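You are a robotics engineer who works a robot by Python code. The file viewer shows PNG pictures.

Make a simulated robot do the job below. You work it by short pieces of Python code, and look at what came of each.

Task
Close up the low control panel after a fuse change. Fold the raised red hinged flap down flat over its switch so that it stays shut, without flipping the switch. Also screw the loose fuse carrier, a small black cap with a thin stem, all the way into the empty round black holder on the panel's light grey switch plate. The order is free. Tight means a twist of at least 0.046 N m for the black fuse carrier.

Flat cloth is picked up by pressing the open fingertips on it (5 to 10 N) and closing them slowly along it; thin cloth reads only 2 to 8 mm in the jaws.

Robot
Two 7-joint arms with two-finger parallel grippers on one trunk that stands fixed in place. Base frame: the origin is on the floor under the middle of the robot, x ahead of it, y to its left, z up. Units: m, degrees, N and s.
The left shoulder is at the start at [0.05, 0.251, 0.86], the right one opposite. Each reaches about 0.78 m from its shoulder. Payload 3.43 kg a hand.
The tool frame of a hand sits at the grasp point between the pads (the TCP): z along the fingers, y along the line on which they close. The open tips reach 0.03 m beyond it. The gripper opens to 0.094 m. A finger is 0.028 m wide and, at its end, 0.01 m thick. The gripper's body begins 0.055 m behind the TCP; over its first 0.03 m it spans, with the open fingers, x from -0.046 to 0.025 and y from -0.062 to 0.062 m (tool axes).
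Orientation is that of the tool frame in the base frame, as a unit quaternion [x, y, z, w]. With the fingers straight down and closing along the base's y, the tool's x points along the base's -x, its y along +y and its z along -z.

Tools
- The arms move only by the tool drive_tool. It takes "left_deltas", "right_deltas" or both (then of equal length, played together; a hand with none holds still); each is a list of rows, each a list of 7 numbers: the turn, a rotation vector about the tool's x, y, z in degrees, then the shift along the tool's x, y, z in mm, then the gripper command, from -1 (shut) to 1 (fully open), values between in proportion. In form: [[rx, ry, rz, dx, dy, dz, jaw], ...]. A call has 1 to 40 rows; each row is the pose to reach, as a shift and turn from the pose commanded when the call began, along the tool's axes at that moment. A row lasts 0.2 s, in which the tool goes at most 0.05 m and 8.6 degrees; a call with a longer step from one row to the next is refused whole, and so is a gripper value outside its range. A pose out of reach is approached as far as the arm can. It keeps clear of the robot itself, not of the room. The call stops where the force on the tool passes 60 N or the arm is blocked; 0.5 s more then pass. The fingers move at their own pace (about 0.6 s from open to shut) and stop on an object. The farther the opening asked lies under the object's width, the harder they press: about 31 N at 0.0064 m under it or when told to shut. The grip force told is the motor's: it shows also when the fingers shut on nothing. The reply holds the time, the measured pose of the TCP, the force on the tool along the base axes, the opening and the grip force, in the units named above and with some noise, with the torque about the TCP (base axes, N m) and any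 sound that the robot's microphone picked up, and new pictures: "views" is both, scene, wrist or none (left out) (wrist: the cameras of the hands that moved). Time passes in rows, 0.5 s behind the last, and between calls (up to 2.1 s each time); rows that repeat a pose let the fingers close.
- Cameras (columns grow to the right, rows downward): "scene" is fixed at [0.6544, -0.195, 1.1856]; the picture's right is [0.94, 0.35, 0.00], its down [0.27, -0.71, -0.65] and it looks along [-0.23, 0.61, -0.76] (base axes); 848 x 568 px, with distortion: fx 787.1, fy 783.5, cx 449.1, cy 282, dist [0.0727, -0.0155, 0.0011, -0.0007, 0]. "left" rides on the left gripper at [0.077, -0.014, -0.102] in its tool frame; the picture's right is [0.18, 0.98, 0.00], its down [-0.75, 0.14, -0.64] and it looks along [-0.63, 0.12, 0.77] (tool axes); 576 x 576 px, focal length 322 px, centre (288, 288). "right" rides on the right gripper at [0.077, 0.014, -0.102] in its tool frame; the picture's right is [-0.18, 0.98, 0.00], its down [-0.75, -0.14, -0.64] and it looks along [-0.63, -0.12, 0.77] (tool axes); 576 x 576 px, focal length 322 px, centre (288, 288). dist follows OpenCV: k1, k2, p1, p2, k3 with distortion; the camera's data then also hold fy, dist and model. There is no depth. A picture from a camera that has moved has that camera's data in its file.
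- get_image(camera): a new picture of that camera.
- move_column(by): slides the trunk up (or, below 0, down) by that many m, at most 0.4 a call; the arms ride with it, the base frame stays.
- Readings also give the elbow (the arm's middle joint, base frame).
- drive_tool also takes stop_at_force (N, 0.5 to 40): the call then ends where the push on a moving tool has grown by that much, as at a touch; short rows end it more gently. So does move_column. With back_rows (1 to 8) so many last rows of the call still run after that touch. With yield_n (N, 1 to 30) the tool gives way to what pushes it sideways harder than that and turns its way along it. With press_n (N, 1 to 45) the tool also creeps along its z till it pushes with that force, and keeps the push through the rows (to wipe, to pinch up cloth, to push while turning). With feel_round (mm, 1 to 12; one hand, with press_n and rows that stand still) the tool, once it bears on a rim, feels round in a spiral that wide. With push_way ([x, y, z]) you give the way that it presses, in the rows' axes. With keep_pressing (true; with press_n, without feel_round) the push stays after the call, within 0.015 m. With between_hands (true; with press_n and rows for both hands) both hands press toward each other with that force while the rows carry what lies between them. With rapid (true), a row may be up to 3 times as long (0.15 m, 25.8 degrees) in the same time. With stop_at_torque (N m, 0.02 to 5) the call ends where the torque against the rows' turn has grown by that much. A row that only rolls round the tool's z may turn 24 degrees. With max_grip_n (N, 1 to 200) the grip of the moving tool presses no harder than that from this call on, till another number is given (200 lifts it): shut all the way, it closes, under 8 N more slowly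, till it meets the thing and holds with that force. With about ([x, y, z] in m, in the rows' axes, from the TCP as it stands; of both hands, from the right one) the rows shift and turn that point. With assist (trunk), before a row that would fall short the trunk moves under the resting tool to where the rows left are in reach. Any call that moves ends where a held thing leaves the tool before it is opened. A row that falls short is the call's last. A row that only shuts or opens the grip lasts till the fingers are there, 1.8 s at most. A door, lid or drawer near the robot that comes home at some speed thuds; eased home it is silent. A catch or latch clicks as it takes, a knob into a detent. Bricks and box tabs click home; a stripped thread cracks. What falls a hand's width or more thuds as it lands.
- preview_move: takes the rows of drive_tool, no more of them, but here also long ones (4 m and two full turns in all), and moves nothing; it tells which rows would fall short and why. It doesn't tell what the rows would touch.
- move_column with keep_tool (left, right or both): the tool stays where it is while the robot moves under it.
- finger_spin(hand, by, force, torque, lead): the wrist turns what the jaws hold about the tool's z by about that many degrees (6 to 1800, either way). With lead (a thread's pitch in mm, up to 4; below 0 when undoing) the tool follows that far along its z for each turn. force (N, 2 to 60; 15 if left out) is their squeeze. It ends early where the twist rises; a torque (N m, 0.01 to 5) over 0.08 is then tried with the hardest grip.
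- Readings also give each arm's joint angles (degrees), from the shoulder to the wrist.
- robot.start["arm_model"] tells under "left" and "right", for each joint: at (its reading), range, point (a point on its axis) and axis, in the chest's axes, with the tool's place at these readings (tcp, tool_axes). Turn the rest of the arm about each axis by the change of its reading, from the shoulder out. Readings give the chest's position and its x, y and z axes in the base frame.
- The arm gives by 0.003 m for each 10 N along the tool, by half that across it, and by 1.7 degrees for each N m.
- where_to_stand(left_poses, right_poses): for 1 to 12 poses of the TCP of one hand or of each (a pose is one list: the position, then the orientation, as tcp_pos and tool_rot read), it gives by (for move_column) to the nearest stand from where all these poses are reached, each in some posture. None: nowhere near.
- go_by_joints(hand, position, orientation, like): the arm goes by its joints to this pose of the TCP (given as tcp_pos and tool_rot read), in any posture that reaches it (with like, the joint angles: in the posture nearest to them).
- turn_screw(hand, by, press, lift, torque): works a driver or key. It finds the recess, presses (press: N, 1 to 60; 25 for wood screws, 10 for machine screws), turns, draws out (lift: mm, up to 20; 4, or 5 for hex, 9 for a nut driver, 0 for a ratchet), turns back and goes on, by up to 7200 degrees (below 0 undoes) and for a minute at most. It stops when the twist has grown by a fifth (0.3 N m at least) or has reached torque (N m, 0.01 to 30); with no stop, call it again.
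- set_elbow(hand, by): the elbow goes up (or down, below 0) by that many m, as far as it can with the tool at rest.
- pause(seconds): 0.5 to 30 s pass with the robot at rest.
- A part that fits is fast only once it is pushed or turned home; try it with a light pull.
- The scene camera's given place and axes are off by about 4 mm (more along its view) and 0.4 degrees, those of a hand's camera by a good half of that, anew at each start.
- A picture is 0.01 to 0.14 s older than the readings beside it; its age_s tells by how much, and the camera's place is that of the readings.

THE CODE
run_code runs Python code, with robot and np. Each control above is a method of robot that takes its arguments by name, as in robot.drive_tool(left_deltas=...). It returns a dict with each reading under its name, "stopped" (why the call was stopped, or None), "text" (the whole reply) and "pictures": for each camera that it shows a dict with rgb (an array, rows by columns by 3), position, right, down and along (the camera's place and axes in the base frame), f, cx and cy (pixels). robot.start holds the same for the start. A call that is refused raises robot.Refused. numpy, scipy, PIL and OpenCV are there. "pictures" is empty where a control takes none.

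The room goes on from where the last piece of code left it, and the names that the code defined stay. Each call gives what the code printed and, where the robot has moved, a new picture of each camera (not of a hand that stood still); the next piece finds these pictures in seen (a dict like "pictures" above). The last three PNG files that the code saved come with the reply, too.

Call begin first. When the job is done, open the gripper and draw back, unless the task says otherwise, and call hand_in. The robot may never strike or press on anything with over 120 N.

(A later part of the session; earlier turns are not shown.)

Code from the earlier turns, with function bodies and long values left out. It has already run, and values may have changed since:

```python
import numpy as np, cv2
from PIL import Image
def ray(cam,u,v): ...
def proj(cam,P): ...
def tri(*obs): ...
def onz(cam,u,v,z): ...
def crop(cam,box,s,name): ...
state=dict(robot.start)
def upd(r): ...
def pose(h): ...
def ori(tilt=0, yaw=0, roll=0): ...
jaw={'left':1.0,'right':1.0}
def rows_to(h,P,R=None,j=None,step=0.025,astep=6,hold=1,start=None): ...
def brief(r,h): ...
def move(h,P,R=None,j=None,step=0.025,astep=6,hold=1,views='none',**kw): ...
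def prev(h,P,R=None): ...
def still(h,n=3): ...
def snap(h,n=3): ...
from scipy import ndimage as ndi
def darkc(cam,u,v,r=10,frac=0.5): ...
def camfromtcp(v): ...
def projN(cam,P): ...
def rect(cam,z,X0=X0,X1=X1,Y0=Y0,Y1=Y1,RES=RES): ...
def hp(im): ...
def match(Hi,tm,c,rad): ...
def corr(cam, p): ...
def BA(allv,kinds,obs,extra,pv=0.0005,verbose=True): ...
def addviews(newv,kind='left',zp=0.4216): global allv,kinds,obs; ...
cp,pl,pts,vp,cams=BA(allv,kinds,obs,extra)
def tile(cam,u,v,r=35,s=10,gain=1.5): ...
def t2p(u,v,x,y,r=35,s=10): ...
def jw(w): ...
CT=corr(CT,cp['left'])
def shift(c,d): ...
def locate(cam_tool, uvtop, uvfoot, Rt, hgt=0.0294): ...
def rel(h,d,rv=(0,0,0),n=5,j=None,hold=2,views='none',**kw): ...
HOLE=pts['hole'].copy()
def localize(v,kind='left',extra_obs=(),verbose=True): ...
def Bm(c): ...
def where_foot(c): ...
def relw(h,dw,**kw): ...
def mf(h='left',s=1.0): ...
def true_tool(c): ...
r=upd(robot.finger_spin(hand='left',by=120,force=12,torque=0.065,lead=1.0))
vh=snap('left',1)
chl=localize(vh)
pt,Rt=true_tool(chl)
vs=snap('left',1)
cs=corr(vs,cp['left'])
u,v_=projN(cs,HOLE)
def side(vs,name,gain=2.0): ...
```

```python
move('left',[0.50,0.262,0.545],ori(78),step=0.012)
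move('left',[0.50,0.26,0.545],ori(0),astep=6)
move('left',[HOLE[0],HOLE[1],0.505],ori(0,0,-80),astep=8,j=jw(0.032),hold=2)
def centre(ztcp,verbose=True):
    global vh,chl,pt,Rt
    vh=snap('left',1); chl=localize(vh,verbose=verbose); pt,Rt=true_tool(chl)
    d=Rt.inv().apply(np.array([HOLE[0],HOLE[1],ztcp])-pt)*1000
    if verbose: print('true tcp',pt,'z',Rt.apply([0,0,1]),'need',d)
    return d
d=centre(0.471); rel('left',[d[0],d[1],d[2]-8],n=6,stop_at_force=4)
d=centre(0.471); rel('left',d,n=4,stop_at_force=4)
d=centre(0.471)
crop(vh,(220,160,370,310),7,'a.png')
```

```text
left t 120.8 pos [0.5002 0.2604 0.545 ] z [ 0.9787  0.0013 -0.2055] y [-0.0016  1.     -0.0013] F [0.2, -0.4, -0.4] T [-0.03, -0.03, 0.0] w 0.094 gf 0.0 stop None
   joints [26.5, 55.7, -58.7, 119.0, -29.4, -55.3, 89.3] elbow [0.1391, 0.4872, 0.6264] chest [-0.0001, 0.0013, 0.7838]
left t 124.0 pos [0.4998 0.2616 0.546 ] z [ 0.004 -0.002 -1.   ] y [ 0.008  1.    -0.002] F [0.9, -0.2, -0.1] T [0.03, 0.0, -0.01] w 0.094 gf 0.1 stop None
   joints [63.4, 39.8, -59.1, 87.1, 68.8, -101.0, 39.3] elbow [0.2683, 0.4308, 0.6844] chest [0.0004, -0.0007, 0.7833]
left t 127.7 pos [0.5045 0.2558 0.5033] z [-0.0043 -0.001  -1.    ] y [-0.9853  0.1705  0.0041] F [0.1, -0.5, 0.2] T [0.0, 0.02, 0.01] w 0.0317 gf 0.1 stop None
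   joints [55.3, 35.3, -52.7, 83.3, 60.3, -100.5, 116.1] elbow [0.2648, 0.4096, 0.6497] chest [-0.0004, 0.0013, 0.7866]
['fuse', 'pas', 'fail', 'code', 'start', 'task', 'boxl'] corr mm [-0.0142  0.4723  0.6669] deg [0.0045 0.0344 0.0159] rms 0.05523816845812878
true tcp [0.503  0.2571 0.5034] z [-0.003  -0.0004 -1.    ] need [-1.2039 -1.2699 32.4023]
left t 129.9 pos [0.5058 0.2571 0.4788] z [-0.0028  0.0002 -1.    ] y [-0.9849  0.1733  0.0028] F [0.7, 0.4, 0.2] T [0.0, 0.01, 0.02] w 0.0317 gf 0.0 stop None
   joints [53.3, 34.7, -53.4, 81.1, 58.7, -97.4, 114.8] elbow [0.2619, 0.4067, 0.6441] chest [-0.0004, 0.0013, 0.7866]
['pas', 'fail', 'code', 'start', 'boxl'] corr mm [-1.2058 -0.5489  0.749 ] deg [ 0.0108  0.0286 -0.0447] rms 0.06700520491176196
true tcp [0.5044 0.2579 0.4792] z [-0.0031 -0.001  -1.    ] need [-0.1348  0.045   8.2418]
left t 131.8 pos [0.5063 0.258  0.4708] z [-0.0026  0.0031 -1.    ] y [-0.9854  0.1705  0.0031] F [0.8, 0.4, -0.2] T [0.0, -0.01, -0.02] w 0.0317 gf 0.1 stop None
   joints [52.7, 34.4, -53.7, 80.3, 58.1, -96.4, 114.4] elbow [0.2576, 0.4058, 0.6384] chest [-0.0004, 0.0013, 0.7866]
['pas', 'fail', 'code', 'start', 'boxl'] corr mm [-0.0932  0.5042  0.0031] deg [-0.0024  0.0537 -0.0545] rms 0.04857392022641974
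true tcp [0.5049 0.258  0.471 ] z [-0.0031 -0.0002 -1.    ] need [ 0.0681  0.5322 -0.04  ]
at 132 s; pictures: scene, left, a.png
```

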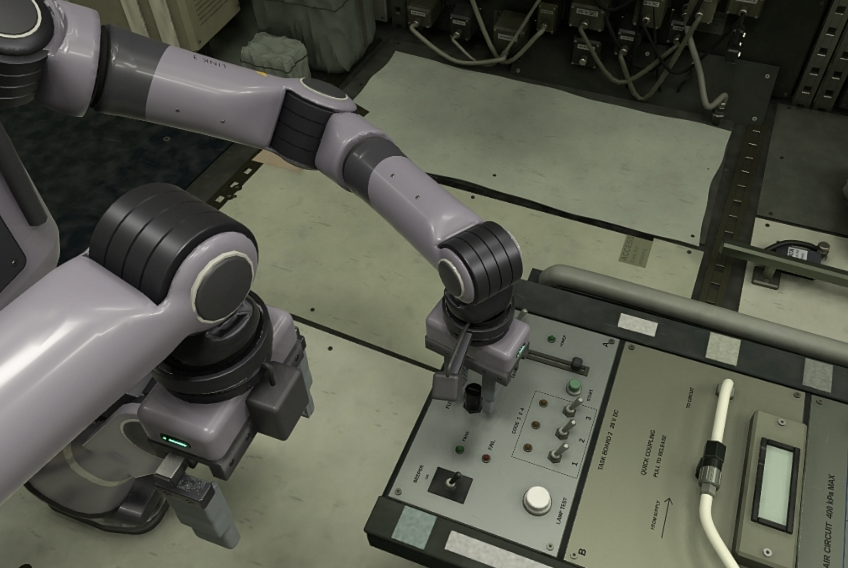

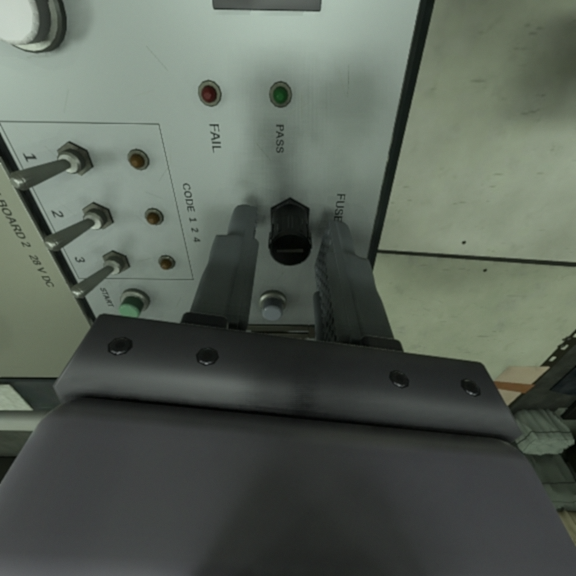

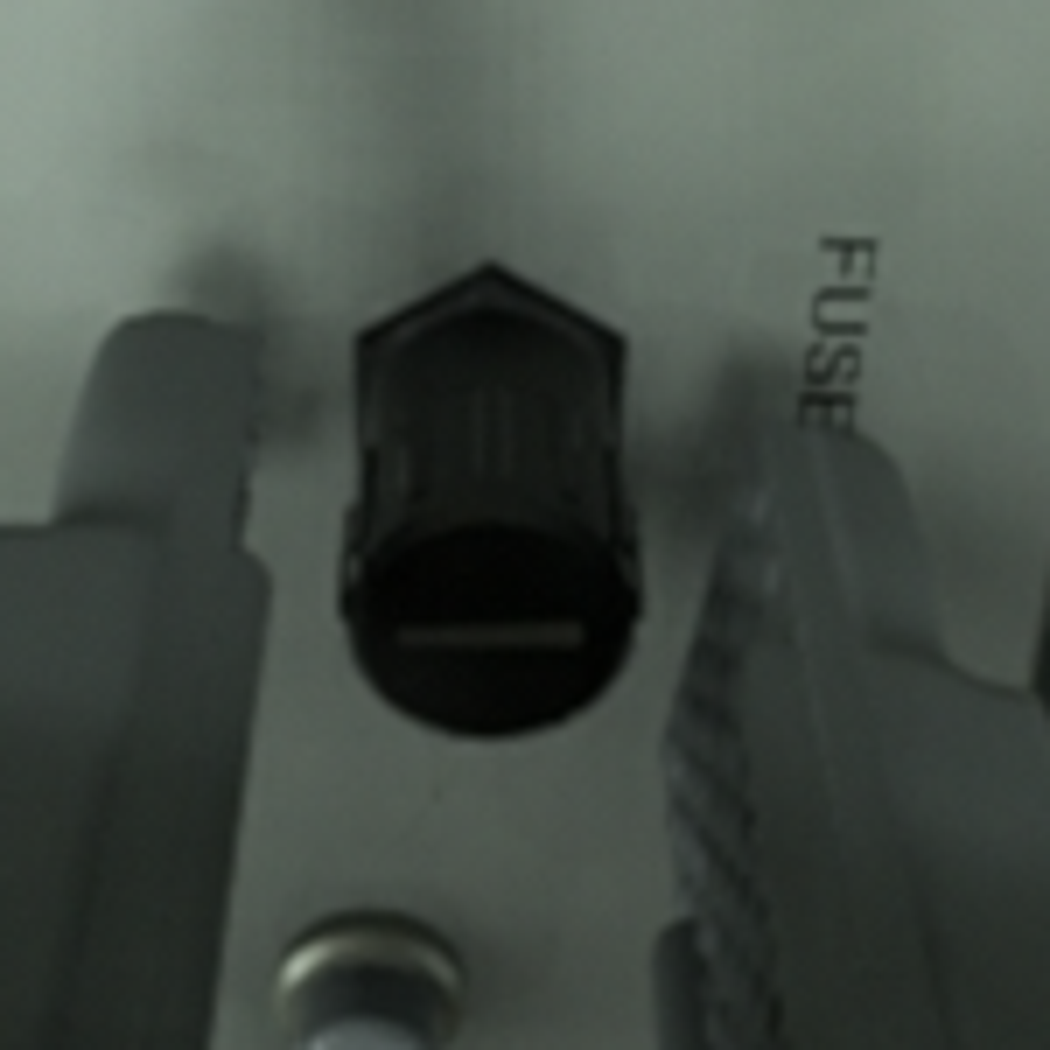

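```python
def tq(n=10):
    Ts=[];Fs=[]
    for i in range(n):
        r=upd(robot.pause(seconds=0.5)); Ts.append(r['left_wrist_torque']);Fs.append(r['left_mean force'])
        if 'sound' in r['text'].lower() or 'heard' in r['text'].lower(): print(r['text'])
    Ts=np.array(Ts); return Ts.mean(0),np.mean(Fs,0),Ts[:,2].std()/np.sqrt(n)
def roll_now():
    y=pose('left')[1].apply([0,1,0]); return np.degrees(np.arctan2(y[0],y[1]))
base_keys=set(state.keys())
def markang(v):
    # direction of the cap's mark in the tool frame, from the wrist picture
    xs=np.arange(-0.0075,0.00751,0.00025); XX,YY=np.meshgrid(xs,xs,indexing='ij')
    uv=projN(CT,np.stack([XX,YY,np.full_like(XX,0.0165)],-1)).astype(np.float32)
    g=cv2.remap(v['rgb'].astype(np.float32).mean(2),uv[...,0],uv[...,1],cv2.INTER_CUBIC)
    return g
print('open',tq(12))
rel('left',[0,0.4,0],n=1)
rel('left',[0,0,0],n=1,j=-1,hold=10,max_grip_n=7)
print('shut',tq(12),roll_now())
tiles=[tile(snap('left',1),289,245,r=30,s=5,gain=2)]
for k in range(4):
    r=upd(robot.drive_tool(left_deltas=[[0,0,2.*(i+1),0,0,0.005*(i+1),-1] for i in range(3)],views='none'))
    print(round(roll_now(),1),tq(12),r['stopped'],state['left_grip_width'],state['left_gripper_force'],[ (k,r[k]) for k in r if k not in base_keys])
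    tiles.append(tile(snap('left',1),289,245,r=30,s=5,gain=2))
Image.fromarray(np.hstack(tiles)).save('a.png')
```

```text
open (array([0.005 , 0.0008, 0.0067]), array([-0.0475, -0.0617, -0.105 ]), np.float64(0.00556942712660095))
left t 139.1 pos [0.5063 0.258  0.471 ] z [-0.0028  0.0002 -1.    ] y [-0.9854  0.1705  0.0028] F [0.6, 0.9, 0.1] T [-0.01, -0.01, 0.0] w 0.0317 gf 0.0 stop None
   joints [52.7, 34.4, -53.6, 80.3, 58.2, -96.4, 114.4] elbow [0.2576, 0.4058, 0.6384] chest [-0.0004, 0.0013, 0.7866]
left t 142.5 pos [0.5054 0.2577 0.4729] z [-0.0069  0.002  -1.    ] y [-0.9848  0.1733  0.0072] F [-2.1, -0.3, 0.4] T [0.05, 0.02, 0.0] w 0.0191 gf 4.2 stop None
   joints [52.7, 34.4, -53.7, 80.4, 58.3, -96.5, 114.4] elbow [0.2576, 0.4058, 0.6384] chest [-0.0004, 0.0013, 0.7866]
shut (array([ 0.0008,  0.0442, -0.0117]), array([-2.4475,  0.275 ,  0.185 ]), np.float64(0.00453892628843561)) -80.02207842302101
-74.6 (array([-0.005 ,  0.1008,  0.0175]), array([-3.6608, -0.5192,  0.5942]), np.float64(0.006137883276106765)) None 0.019 4.7 []
-68.6 (array([0.0067, 0.095 , 0.0275]), array([-2.9208, -0.1442,  0.8617]), np.float64(0.006023680122833734)) None 0.019 5.9 []
-62.0 (array([0.0008, 0.0792, 0.0358]), array([-3.0583, -0.435 ,  0.6717]), np.float64(0.005584991461911972)) None 0.0191 5.9 []
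-56.2 (array([-0.0033,  0.0542,  0.02  ]), array([-3.5683,  0.0467,  0.445 ]), np.float64(0.0033333333333333335)) None 0.0188 6.5 []
at 179 s; pictures: scene, left, a.png
```

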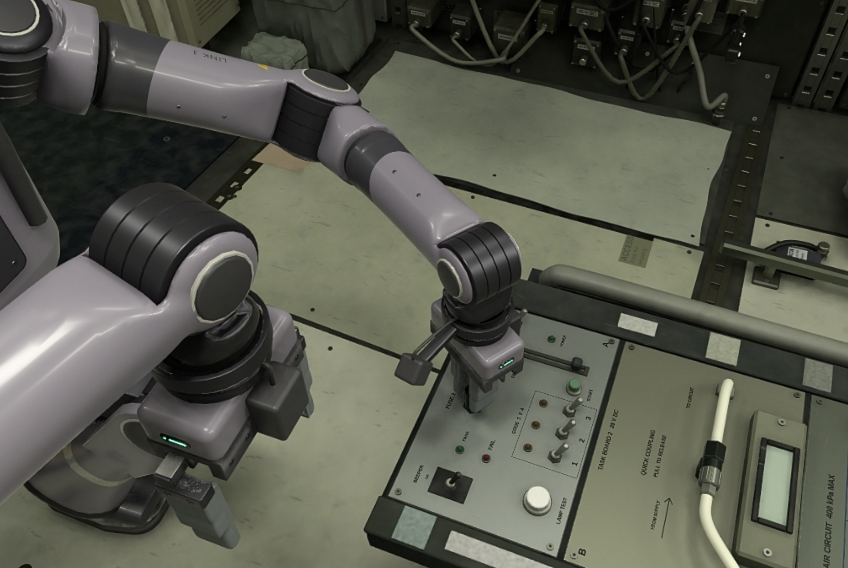

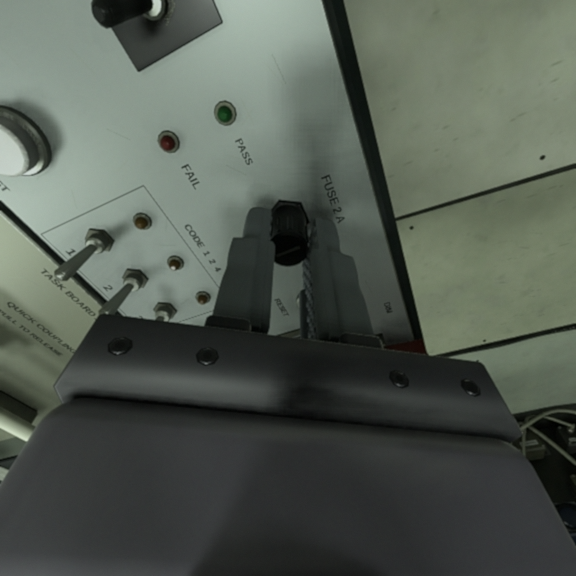

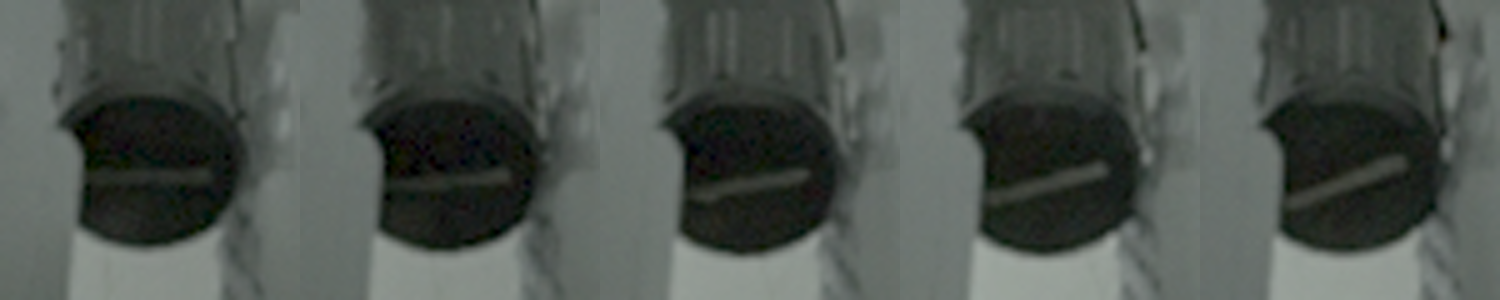

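```python
cs=corr(vs,cp['left'])
u0,v0=projN(cs,HOLE); r_=45; s_=12
t=tile(vs,u0,v0,r=r_,s=s_,gain=2.4).copy()
def circ(t,c,ctr,rad,col):
    a=np.linspace(0,2*np.pi,48,endpoint=False)
    P=np.array(ctr)+np.stack([rad*np.cos(a),rad*np.sin(a),0*a],-1)
    P=P[np.cos(a)<0.15]
    uv=(projN(c,P)-[int(u0)-r_,int(v0)-r_]+.5)*s_-.5
    for p in uv: cv2.circle(t,(int(p[0]),int(p[1])),2,col,-1)
t2=t.copy()
circ(t2,cs,HOLE,0.009,(255,0,0)); circ(t2,cs,HOLE+[0,0,0.001],0.0095,(0,255,0)); circ(t2,cs,HOLE+[0,0,0.017],0.0095,(0,255,255))
Image.fromarray(np.ascontiguousarray(np.hstack([t[::-1,::-1],t2[::-1,::-1]]))).save('a.png')
```

```text
at 179 s; pictures: none, as the robot has not moved
```

View /workdir/runs/start0/a.png

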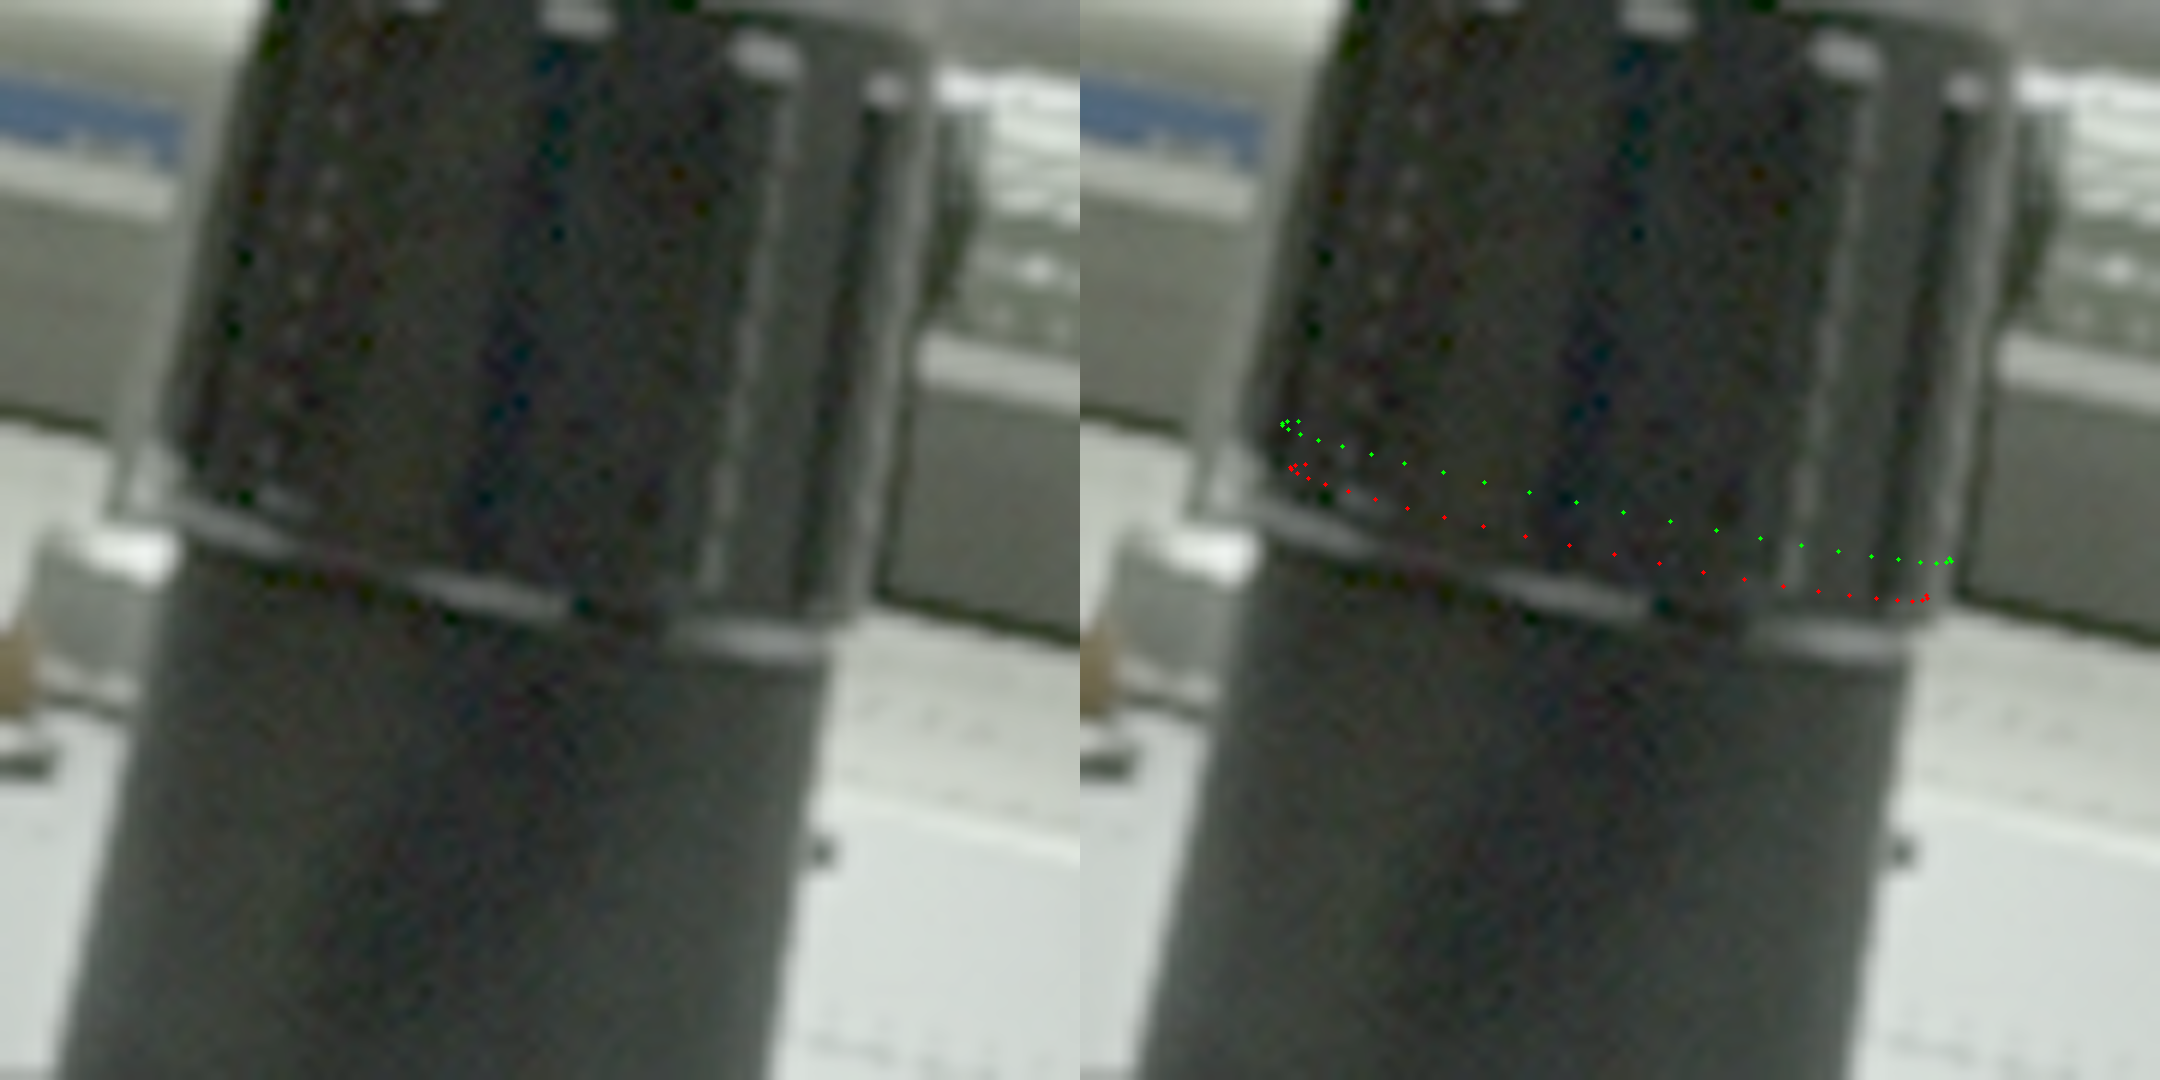

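```python
def step(deg,n=3,nt=12,lead=1.0):
    r=upd(robot.drive_tool(left_deltas=[[0,0,deg*(i+1)/n,0,0,lead*deg/360*(i+1)/n,-1] for i in range(n)],views='none'))
    T_,F_,e=tq(nt)
    ex=[l for l in r['text'].split('\n') if not l.startswith(('left','right','t:','trunk','chest'))]
    print('roll %.1f Tz %.3f +-%.3f'%(roll_now(),T_[2],e),'Txy',T_[:2],'F',F_,'w',state['left_grip_width'],'gf',state['left_gripper_force'],ex)
    tiles.append(tile(snap('left',1),289,245,r=30,s=5,gain=2))
    return T_[2]
def sheet(name='a.png',k=6):
    t=list(tiles)
    while len(t)%k: t.append(np.zeros_like(t[0]))
    Image.fromarray(np.vstack([np.hstack(t[i:i+k]) for i in range(0,len(t),k)])).save(name)
relw('left',[-0.8,0,0],n=1)
rel('left',[0,0,0],n=1,j=-1,hold=4,max_grip_n=12)
tiles=[]
step(0.01)
for k in range(5):
    if step(4)>0.075: break
sheet()
```

```text
left t 179.8 pos [0.5045 0.2578 0.4708] z [-0.0018 -0.0009 -1.    ] y [-0.8295  0.5585  0.0009] F [0.6, -2.4, -1.2] T [-0.04, 0.02, 0.0] w 0.0188 gf 5.9 stop None
   joints [54.8, 35.8, -57.6, 80.8, 60.9, -94.5, 91.9] elbow [0.26, 0.4131, 0.6509] chest [-0.0004, 0.0013, 0.7864]
left t 180.9 pos [0.5044 0.2579 0.4708] z [-0.0018 -0.0009 -1.    ] y [-0.8295  0.5585  0.0009] F [0.4, -3.2, 0.2] T [-0.05, -0.01, 0.0] w 0.0185 gf 11.0 stop None
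   joints [54.7, 35.9, -57.5, 80.9, 60.9, -94.4, 91.8] elbow [0.26, 0.4131, 0.6509] chest [-0.0004, 0.0013, 0.7864]
roll -56.1 Tz 0.022 +-0.004 Txy [-0.0492 -0.0158] F [ 0.84   -2.9058  0.08  ] w 0.0185 gf 11.5 []
roll -52.4 Tz 0.090 +-0.005 Txy [-0.0042 -0.0325] F [0.4342 0.2267 0.0375] w 0.0185 gf 11.1 []
at 196 s; pictures: scene, left, a.png
```

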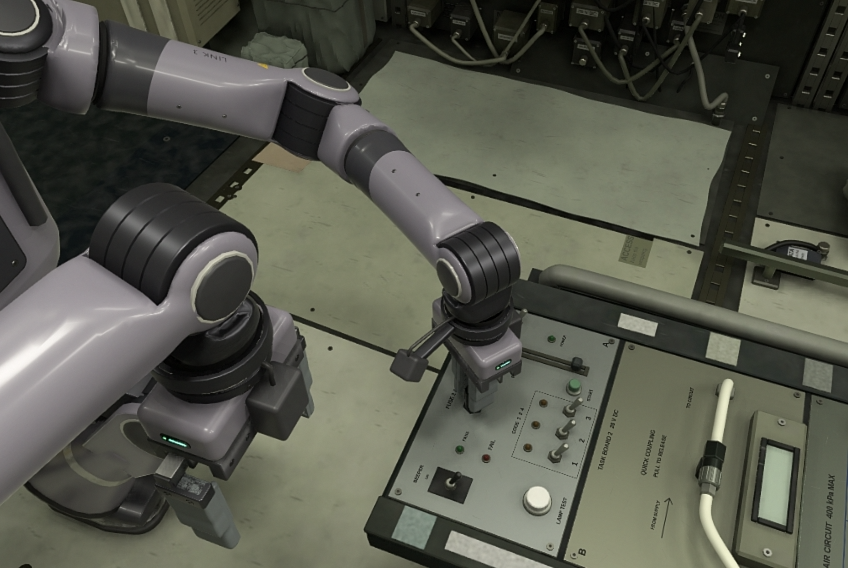

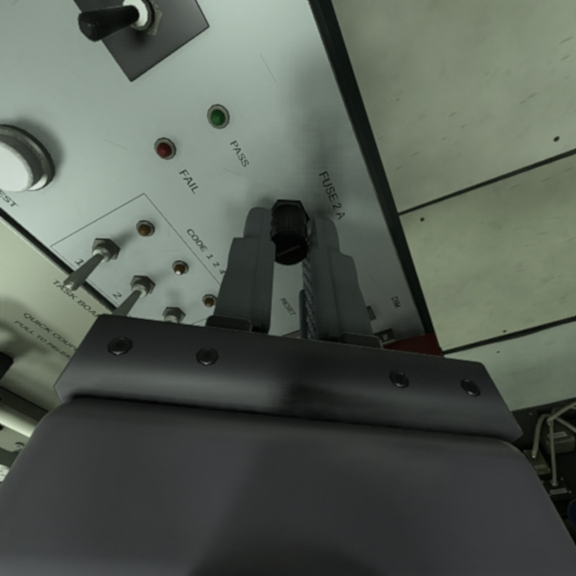

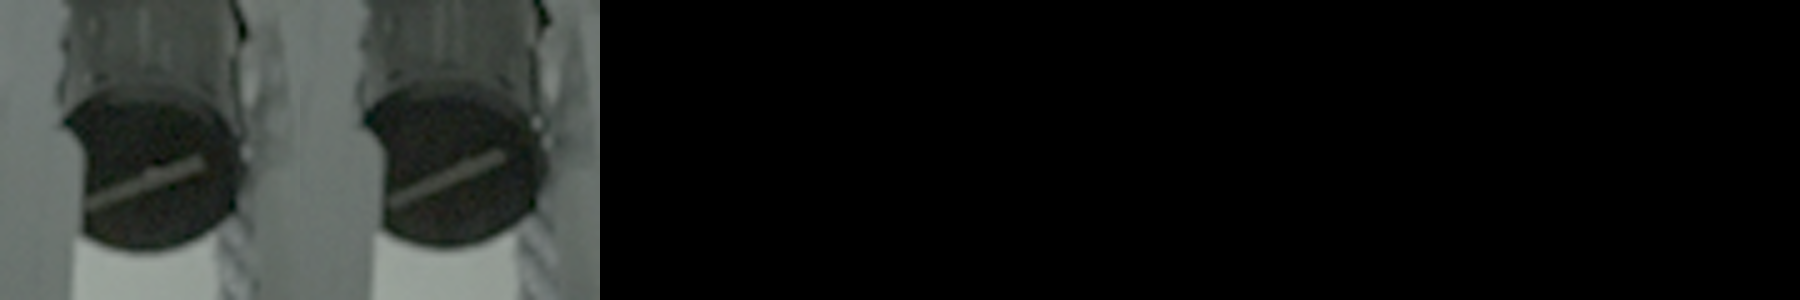

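```python
def openjaw(w=0.031):
    jaw['left']=jw(w)
    r=upd(robot.drive_tool(left_deltas=[[0,0,0,0,0,0,jw(w)]]*4,views='none'))
def capstate(v,c,show=True):
    # mark centre and direction on the plane of the cap's top, in the base frame
    xs=np.arange(-0.008,0.00801,0.0002); XX,YY=np.meshgrid(xs,xs,indexing='ij')
    uv=projN(c,np.stack([HOLE[0]+XX,HOLE[1]+YY,np.full_like(XX,HOLE[2]+0.017)],-1)).astype(np.float32)
    g=cv2.remap(v['rgb'].astype(np.float32).mean(2),uv[...,0],uv[...,1],cv2.INTER_CUBIC)
    m=np.hypot(XX,YY)<0.0078
    g=g-np.median(g[m]); w=np.clip(g-0.35*np.percentile(g[m],99),0,None)*m
    lab,n=ndi.label(w>0); k=1+np.argmax(ndi.sum(w,lab,range(1,n+1))); w=w*(lab==k)
    cx,cy=(w*XX).sum()/w.sum(),(w*YY).sum()/w.sum()
    C=np.cov(np.stack([XX.ravel(),YY.ravel()]),aweights=w.ravel()); e,V=np.linalg.eigh(C)
    ang=np.degrees(np.arctan2(V[0,1],V[1,1]))%180
    o=c['position']; P=np.array([HOLE[0]+cx,HOLE[1]+cy,HOLE[2]+0.017]); d=P-o
    s=((HOLE[:2]-o[:2])@d[:2])/(d[:2]@d[:2]); Q=o+s*d
    if show: print('mark cw angle %.1f  top %.2f mm  side off %.2f mm'%(ang,(Q[2]-HOLE[2])*1000,np.linalg.norm(Q[:2]-HOLE[:2])*1000))
    return ang,Q[2]-HOLE[2]
rel('left',[0,0,0],rv=(0,0,-3),n=1,hold=0)
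openjaw()
centre(0.471); capstate(vh,chl)
for k in range(3):
    rel('left',[0,0,0],rv=(0,0,50),n=5); d=centre(0.471); capstate(vh,chl)
rel('left',d,n=2); d=centre(0.471); capstate(vh,chl)
```

```text
left t 196.2 pos [0.5048 0.258  0.4708] z [-0.0018  0.0036 -1.    ] y [-0.8168  0.5769  0.0036] F [0.4, 0.8, 0.7] T [0.04, -0.02, -0.03] w 0.0185 gf 11.3 stop None
   joints [54.8, 35.8, -57.7, 80.7, 60.7, -94.5, 90.6] elbow [0.2628, 0.4099, 0.6496] chest [-0.0004, 0.0013, 0.7864]
['fuse', 'dim', 'pas', 'fail', 'reset', 'quick', 'boxl'] corr mm [-0.7263  0.2834 -0.1082] deg [ 0.0039  0.0575 -0.0623] rms 0.048645209797060926
true tcp [0.5039 0.2582 0.4711] z [-0.0018  0.0036 -1.    ] need [-0.1482 -0.5125  0.1083]
mark cw angle 86.5  top 17.11 mm  side off 0.02 mm
left t 199.5 pos [0.5045 0.2579 0.4704] z [-0.0042  0.0038 -1.    ] y [-0.0899  0.9959  0.0042] F [0.3, 0.1, -0.2] T [0.01, 0.0, 0.0] w 0.0307 gf 0.0 stop None
   joints [57.6, 37.0, -62.5, 80.6, 63.8, -92.3, 42.2] elbow [0.2632, 0.4141, 0.663] chest [-0.0004, 0.0013, 0.7864]
['fuse', 'beeper', 'dim', 'power'] corr mm [0.6043 0.2822 0.0533] deg [ 0.0134  0.0365 -0.0745] rms 0.0690953060018704
true tcp [0.5039 0.2586 0.4708] z [-0.0039  0.0047 -1.    ] need [-0.4452 -0.5747 -0.2011]
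mark cw angle 86.6  top 17.48 mm  side off 0.01 mm
left t 201.5 pos [0.5039 0.2588 0.4726] z [-0.0041 -0.0048 -1.    ] y [ 0.7061  0.708  -0.0063] F [-0.6, -0.6, -0.9] T [0.0, -0.01, -0.03] w 0.0307 gf 0.0 stop None
   joints [61.1, 38.6, -68.2, 80.9, 67.9, -89.2, -6.8] elbow [0.2667, 0.4219, 0.6734] chest [-0.0001, -0.0006, 0.7833]
['fuse', 'beeper', 'dim', 'fail', 'reset', 'boxl', 'boxr'] corr mm [0.032  0.1293 0.5712] deg [-0.0039  0.0427 -0.0148] rms 0.0912662488196854
true tcp [0.504  0.2594 0.4711] z [-0.0032 -0.0012 -1.    ] need [-1.2632 -0.6756  0.1328]
mark cw angle 84.2  top 19.39 mm  side off 1.26 mm
left t 203.5 pos [0.5061 0.259  0.4712] z [-0.0055  0.0031 -1.    ] y [ 0.996  -0.089  -0.0058] F [0.8, 0.3, -0.5] T [0.0, 0.02, -0.04] w 0.0307 gf 0.2 stop None
   joints [64.2, 39.1, -73.3, 80.4, 70.5, -86.9, -56.1] elbow [0.2711, 0.4244, 0.6873] chest [-0.0003, -0.0002, 0.7852]
['reset', 'code', 'lamp', 'boxr'] corr mm [-0.869  -1.1273 -0.4175] deg [ 0.0411 -0.0688  0.0304] rms 0.06840802581975766
true tcp [0.5051 0.2586 0.471 ] z [-0.0046  0.0048 -1.    ] need [-0.6586 -0.7029  0.0442]
mark cw angle 85.8  top 17.25 mm  side off 0.46 mm
left t 204.9 pos [0.505  0.2584 0.4709] z [-0.0055  0.0031 -1.    ] y [ 0.9963 -0.0862 -0.0058] F [-0.3, 0.0, 0.2] T [-0.02, 0.0, -0.01] w 0.0307 gf 0.0 stop None
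   joints [64.1, 39.2, -73.2, 80.8, 70.5, -86.9, -55.6] elbow [0.2711, 0.4244, 0.6873] chest [-0.0003, -0.0002, 0.7852]
['reset', 'code', 'lamp', 'boxr'] corr mm [-0.9142 -0.015   0.6095] deg [-0.0215  0.0271 -0.0787] rms 0.043757782847052645
true tcp [0.5042 0.2583 0.4709] z [-0.0042  0.0046 -1.    ] need [-0.2483  0.2072 -0.1199]
mark cw angle 87.4  top 17.15 mm  side off 0.19 mm
at 205 s; pictures: scene, left
```

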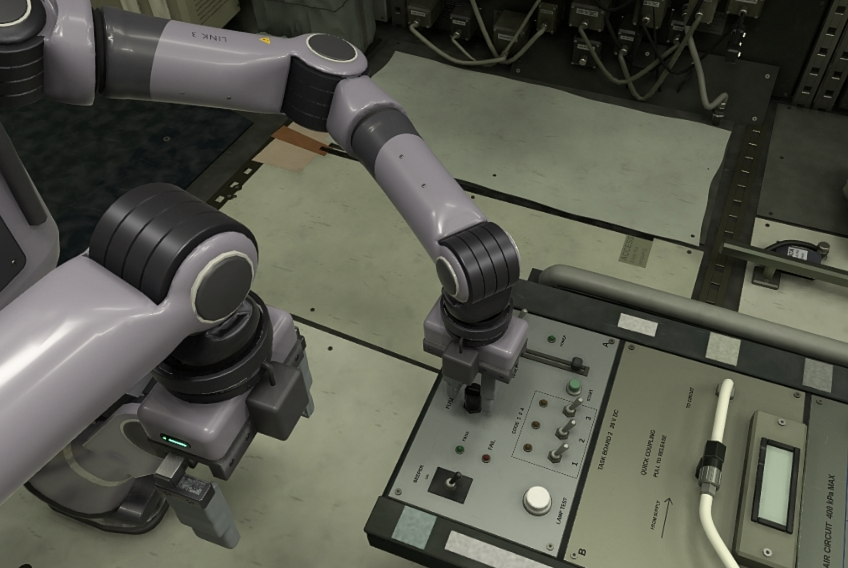

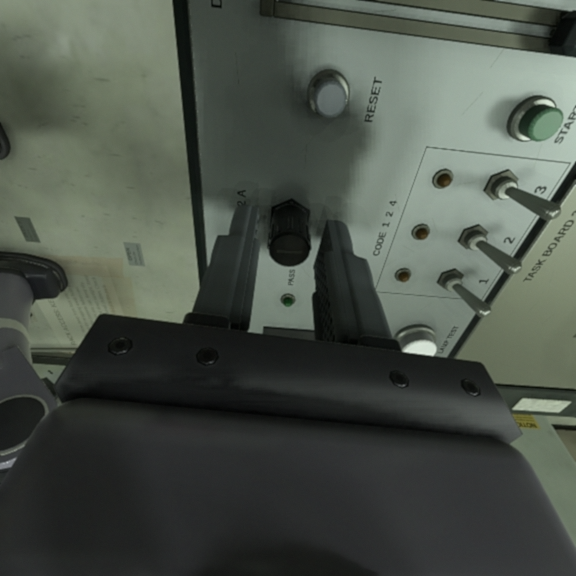

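```python
rel('left',[0,0,0],n=1,j=-1,hold=8,max_grip_n=15)
tiles=[]
step(0.01,nt=8)
for k in range(5): step(-3,nt=8)
for k in range(3): step(-10,nt=8)
sheet()
```

```text
left t 208.2 pos [0.5049 0.2584 0.4706] z [ 0.0001  0.0028 -1.    ] y [ 0.9964 -0.0848 -0.0001] F [3.4, 0.1, 0.4] T [0.0, -0.02, -0.07] w 0.0187 gf 15.1 stop None
   joints [64.1, 39.2, -73.2, 80.8, 70.3, -86.8, -55.6] elbow [0.2711, 0.4244, 0.6873] chest [-0.0002, -0.0002, 0.7852]
roll 94.9 Tz -0.014 +-0.006 Txy [ 0.0037 -0.0238] F [3.055  0.5575 0.0113] w 0.0187 gf 14.7 []
roll 91.8 Tz -0.023 +-0.008 Txy [-0.0025  0.0312] F [0.4413 0.2025 0.0587] w 0.0187 gf 15.1 []
roll 89.0 Tz -0.021 +-0.005 Txy [ 0.0425 -0.1087] F [ 2.4688  0.7963 -0.0488] w 0.0187 gf 14.7 []
roll 85.8 Tz -0.039 +-0.004 Txy [ 0.0312 -0.0325] F [2.8    0.9337 0.06  ] w 0.0187 gf 14.4 []
roll 83.2 Tz -0.033 +-0.008 Txy [ 0.0275 -0.0437] F [2.8462 0.9413 0.0925] w 0.0187 gf 15.3 []
roll 79.7 Tz -0.025 +-0.007 Txy [ 0.045  -0.1187] F [ 2.9338  1.1312 -0.0425] w 0.0187 gf 15.0 []
roll 70.0 Tz -0.003 +-0.006 Txy [ 0.025  -0.0375] F [ 2.8725  0.7288 -0.0513] w 0.0187 gf 15.0 []
roll 59.6 Tz -0.013 +-0.007 Txy [ 0.0037 -0.005 ] F [ 3.3362  0.9325 -0.1213] w 0.0187 gf 14.8 []
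roll 50.0 Tz -0.000 +-0.010 Txy [ 0.0187 -0.0425] F [ 3.065   0.7725 -0.0063] w 0.0187 gf 14.1 []
at 258 s; pictures: scene, left, a.png
```

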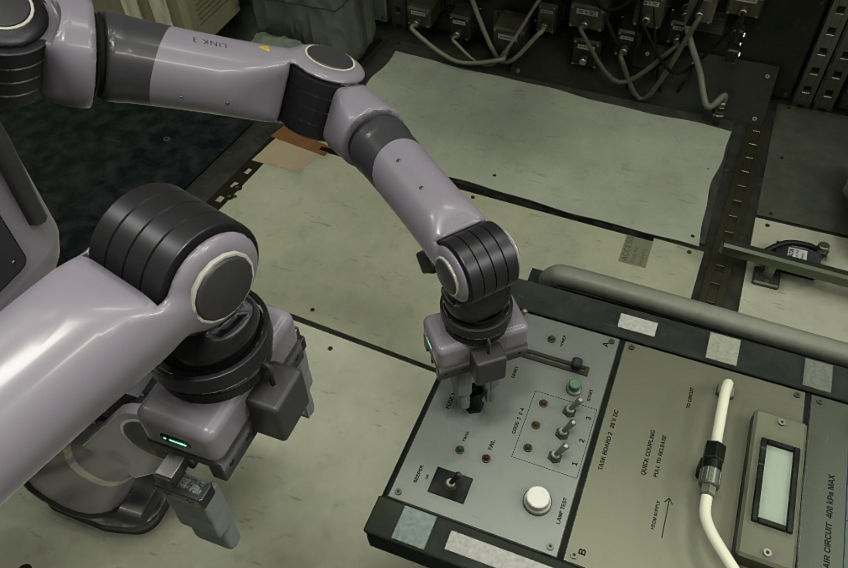

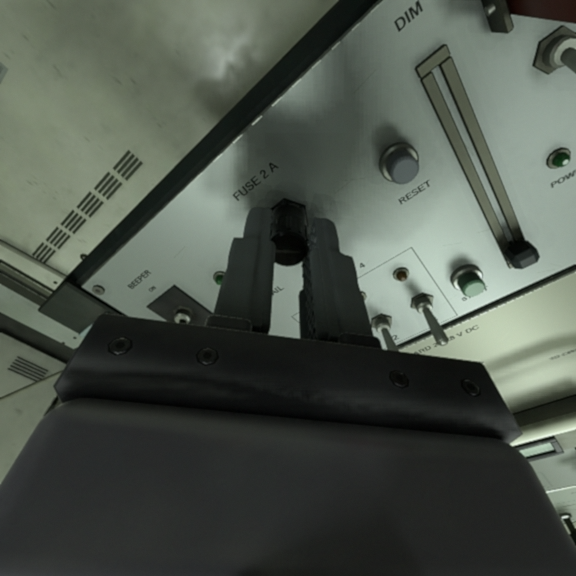

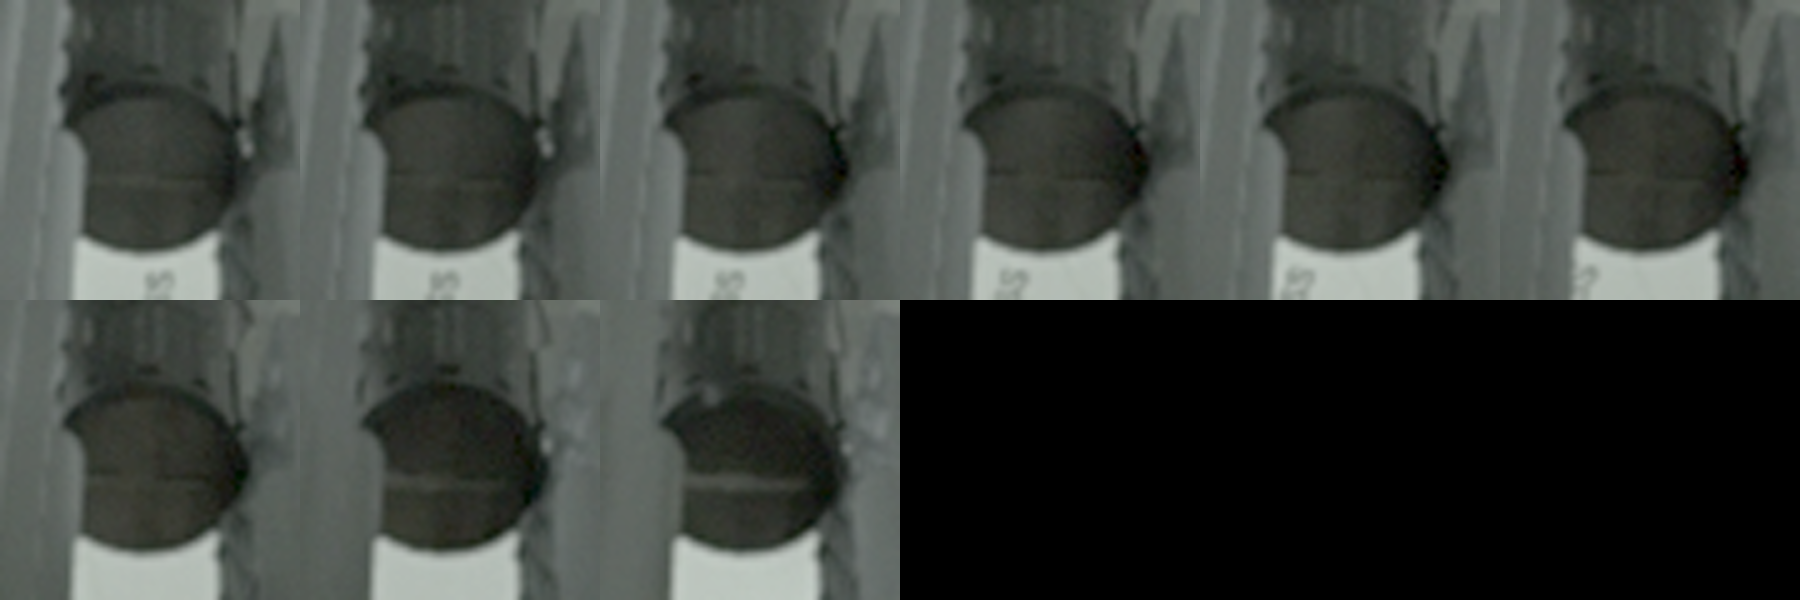

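```python
tiles=[]
for k in range(4): step(-20,n=4,nt=5)
r=rel('left',[0,0,-8],n=16,hold=0,stop_at_force=4)
print(tq(4)); d=centre(0.471); crop(vh,(220,160,370,310),7,'a.png')
```

```text
roll 29.9 Tz 0.014 +-0.010 Txy [ 0.028 -0.024] F [2.806 0.314 0.004] w 0.0187 gf 14.6 []
roll 9.9 Tz 0.000 +-0.004 Txy [0.004 0.02 ] F [ 0.166  0.058 -0.126] w 0.0187 gf 15.1 []
roll -10.3 Tz -0.004 +-0.008 Txy [ 0.012 -0.008] F [-0.052  0.022 -0.11 ] w 0.0187 gf 14.6 []
roll -29.9 Tz -0.010 +-0.009 Txy [ 0.008 -0.008] F [ 0.082 -0.096  0.126] w 0.0187 gf 15.2 []
left t 277.8 pos [0.5053 0.2571 0.4782] z [ 0.  0. -1.] y [-0.4986  0.8668  0.    ] F [0.2, -0.5, 0.2] T [0.01, 0.02, 0.02] w 0.0187 gf 14.7 stop None
   joints [57.0, 37.0, -60.2, 81.8, 63.1, -94.0, 67.0] elbow [0.2631, 0.4161, 0.6587] chest [-0.0003, -0.0002, 0.785]
(array([ 0.0025, -0.0175, -0.0175]), array([-0.065 ,  0.07  , -0.0225]), np.float64(0.0021650635094610966))
['fuse', 'dim', 'pas', 'fail', 'boxl'] corr mm [-0.4822 -0.0561 -0.2622] deg [ 0.0068  0.0492 -0.0285] rms 0.05490042079276182
true tcp [0.5029 0.2581 0.4795] z [-0.0008  0.0006 -1.    ] need [-1.2301 -0.7921  8.4902]
at 280 s; pictures: scene, left, a.png
```

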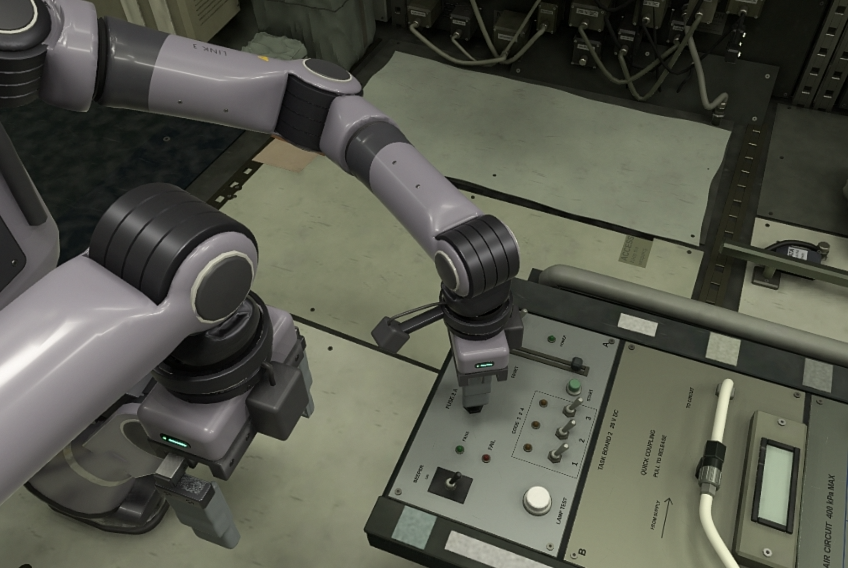

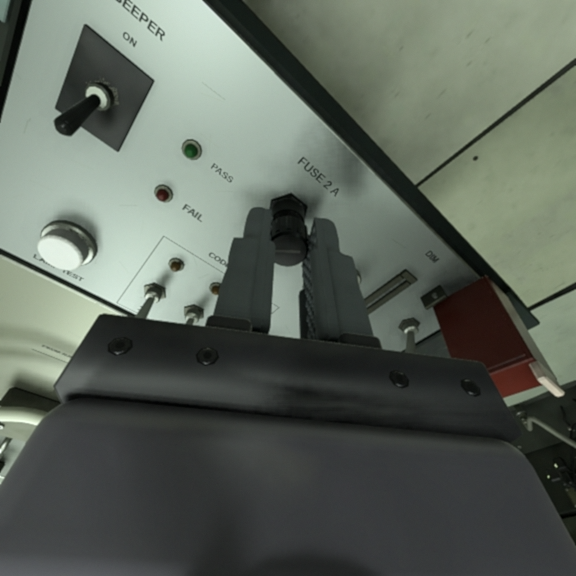

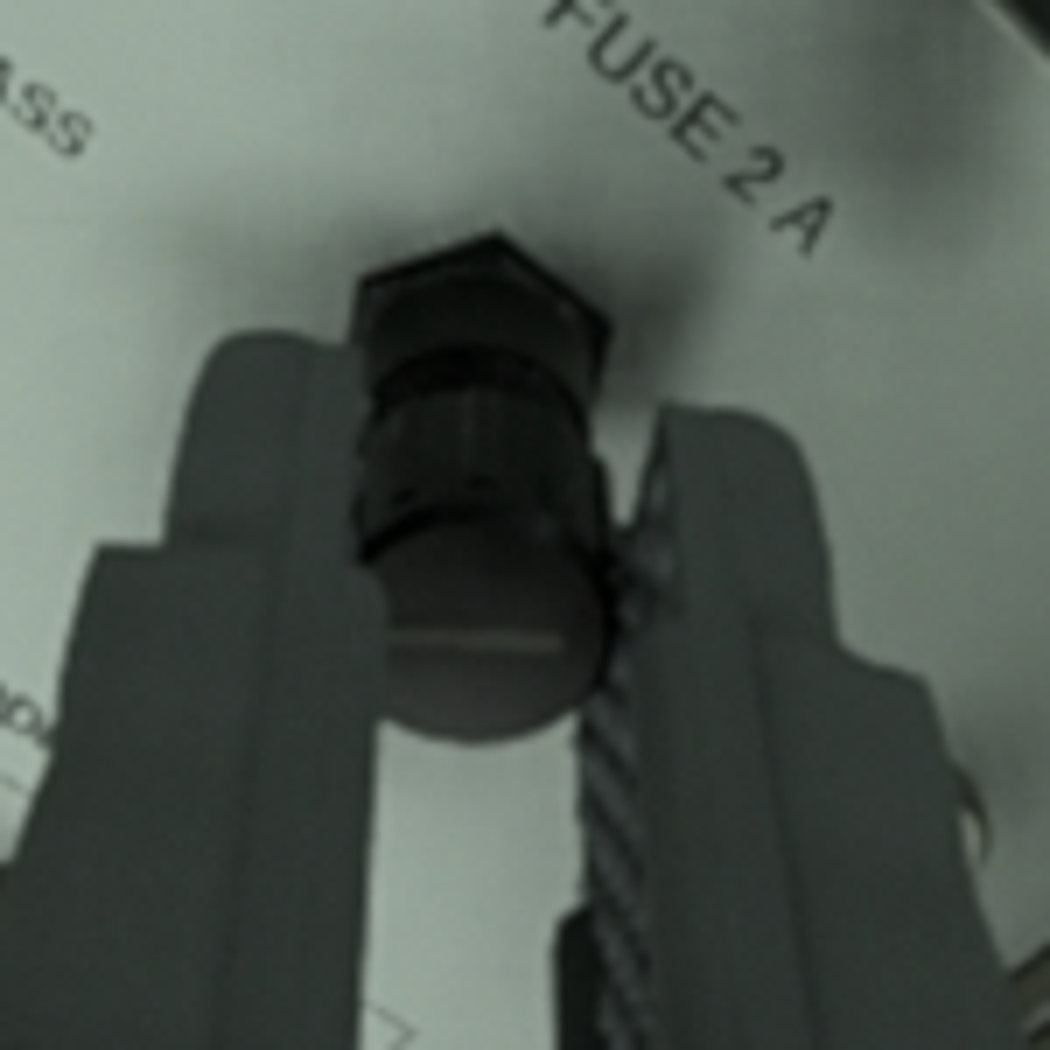

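```python
rel('left',[d[0],d[1],0],n=2)
rel('left',[0,0,0],rv=(0,0,-50),n=8)
d=centre(0.471); rel('left',[d[0],d[1],3],n=3); d=centre(0.471)
r=rel('left',[d[0]*0.7,d[1]*0.7,8],n=20,hold=0,stop_at_force=4)
print(tq(4)); d=centre(0.471); crop(vh,(220,160,370,310),7,'a.png')
```

```text
left t 281.2 pos [0.5063 0.2572 0.4803] z [-0.0005  0.0019 -1.    ] y [-0.5003  0.8659  0.0019] F [0.3, -0.3, -0.2] T [0.01, -0.01, -0.01] w 0.0187 gf 14.5 stop None
   joints [57.1, 36.7, -60.2, 81.3, 63.1, -94.0, 66.8] elbow [0.2609, 0.4141, 0.658] chest [-0.0003, -0.0002, 0.785]
left t 283.3 pos [0.5066 0.2576 0.4807] z [ 0.  0. -1.] y [-0.9844  0.176   0.    ] F [0.3, 0.3, -0.3] T [-0.03, 0.0, 0.0] w 0.0187 gf 14.7 stop None
   joints [53.8, 35.0, -54.2, 81.2, 59.3, -97.0, 114.9] elbow [0.2623, 0.4061, 0.6457] chest [-0.0004, -0.0006, 0.7855]
['fuse', 'pas', 'fail', 'code', 'start', 'boxl', 'boxr'] corr mm [ 0.2974 -0.3034  0.6901] deg [0.0014 0.0448 0.0425] rms 0.08112473963923465
true tcp [0.5049 0.2576 0.4797] z [-0.0014  0.0003 -1.    ] need [-0.3499  0.5636  8.7474]
left t 284.9 pos [0.5054 0.2568 0.4768] z [ 0.  0. -1.] y [-0.9854  0.1705  0.    ] F [0.0, 0.4, 0.3] T [0.07, 0.0, 0.02] w 0.0187 gf 14.0 stop None
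   joints [53.4, 35.0, -54.2, 81.2, 59.0, -96.6, 115.3] elbow [0.2583, 0.4085, 0.6419] chest [-0.0004, -0.0006, 0.7855]
['fuse', 'pas', 'fail', 'code', 'start', 'boxl', 'boxr'] corr mm [ 1.0837  0.2403 -0.7301] deg [-0.0543 -0.0031 -0.0172] rms 0.09793593261870898
true tcp [0.5039 0.258  0.4767] z [-0.0026 -0.0007 -1.    ] need [-0.1517 -0.4622  5.7169]
left t 289.1 pos [0.5061 0.2571 0.4713] z [-0.0015 -0.0013 -1.    ] y [-0.9854  0.1705  0.0013] F [-0.5, 0.4, 0.2] T [-0.03, 0.01, 0.0] w 0.0187 gf 14.9 stop stopped in row 16 (left hand): the force on the tool changed by as much as was asked; the commanded pose now lies on the row's line, as far along as the tool got
   joints [53.0, 34.9, -54.3, 80.9, 58.7, -96.1, 115.1] elbow [0.2573, 0.4095, 0.6413] chest [-0.0004, -0.0006, 0.7855]
(array([-0.0275,  0.055 ,  0.0075]), array([-2.335 , -0.33  ,  0.4475]), np.float64(0.014737282653189496))
['pas', 'fail', 'code', 'start', 'boxl', 'boxr'] corr mm [-0.311  -1.005  -0.1877] deg [ 0.0441  0.0428 -0.0442] rms 0.05150789131901034
true tcp [0.5039 0.2578 0.4715] z [-0.0035 -0.0014 -1.    ] need [-0.315  -0.4317  0.5383]
at 292 s; pictures: scene, left, a.png
```

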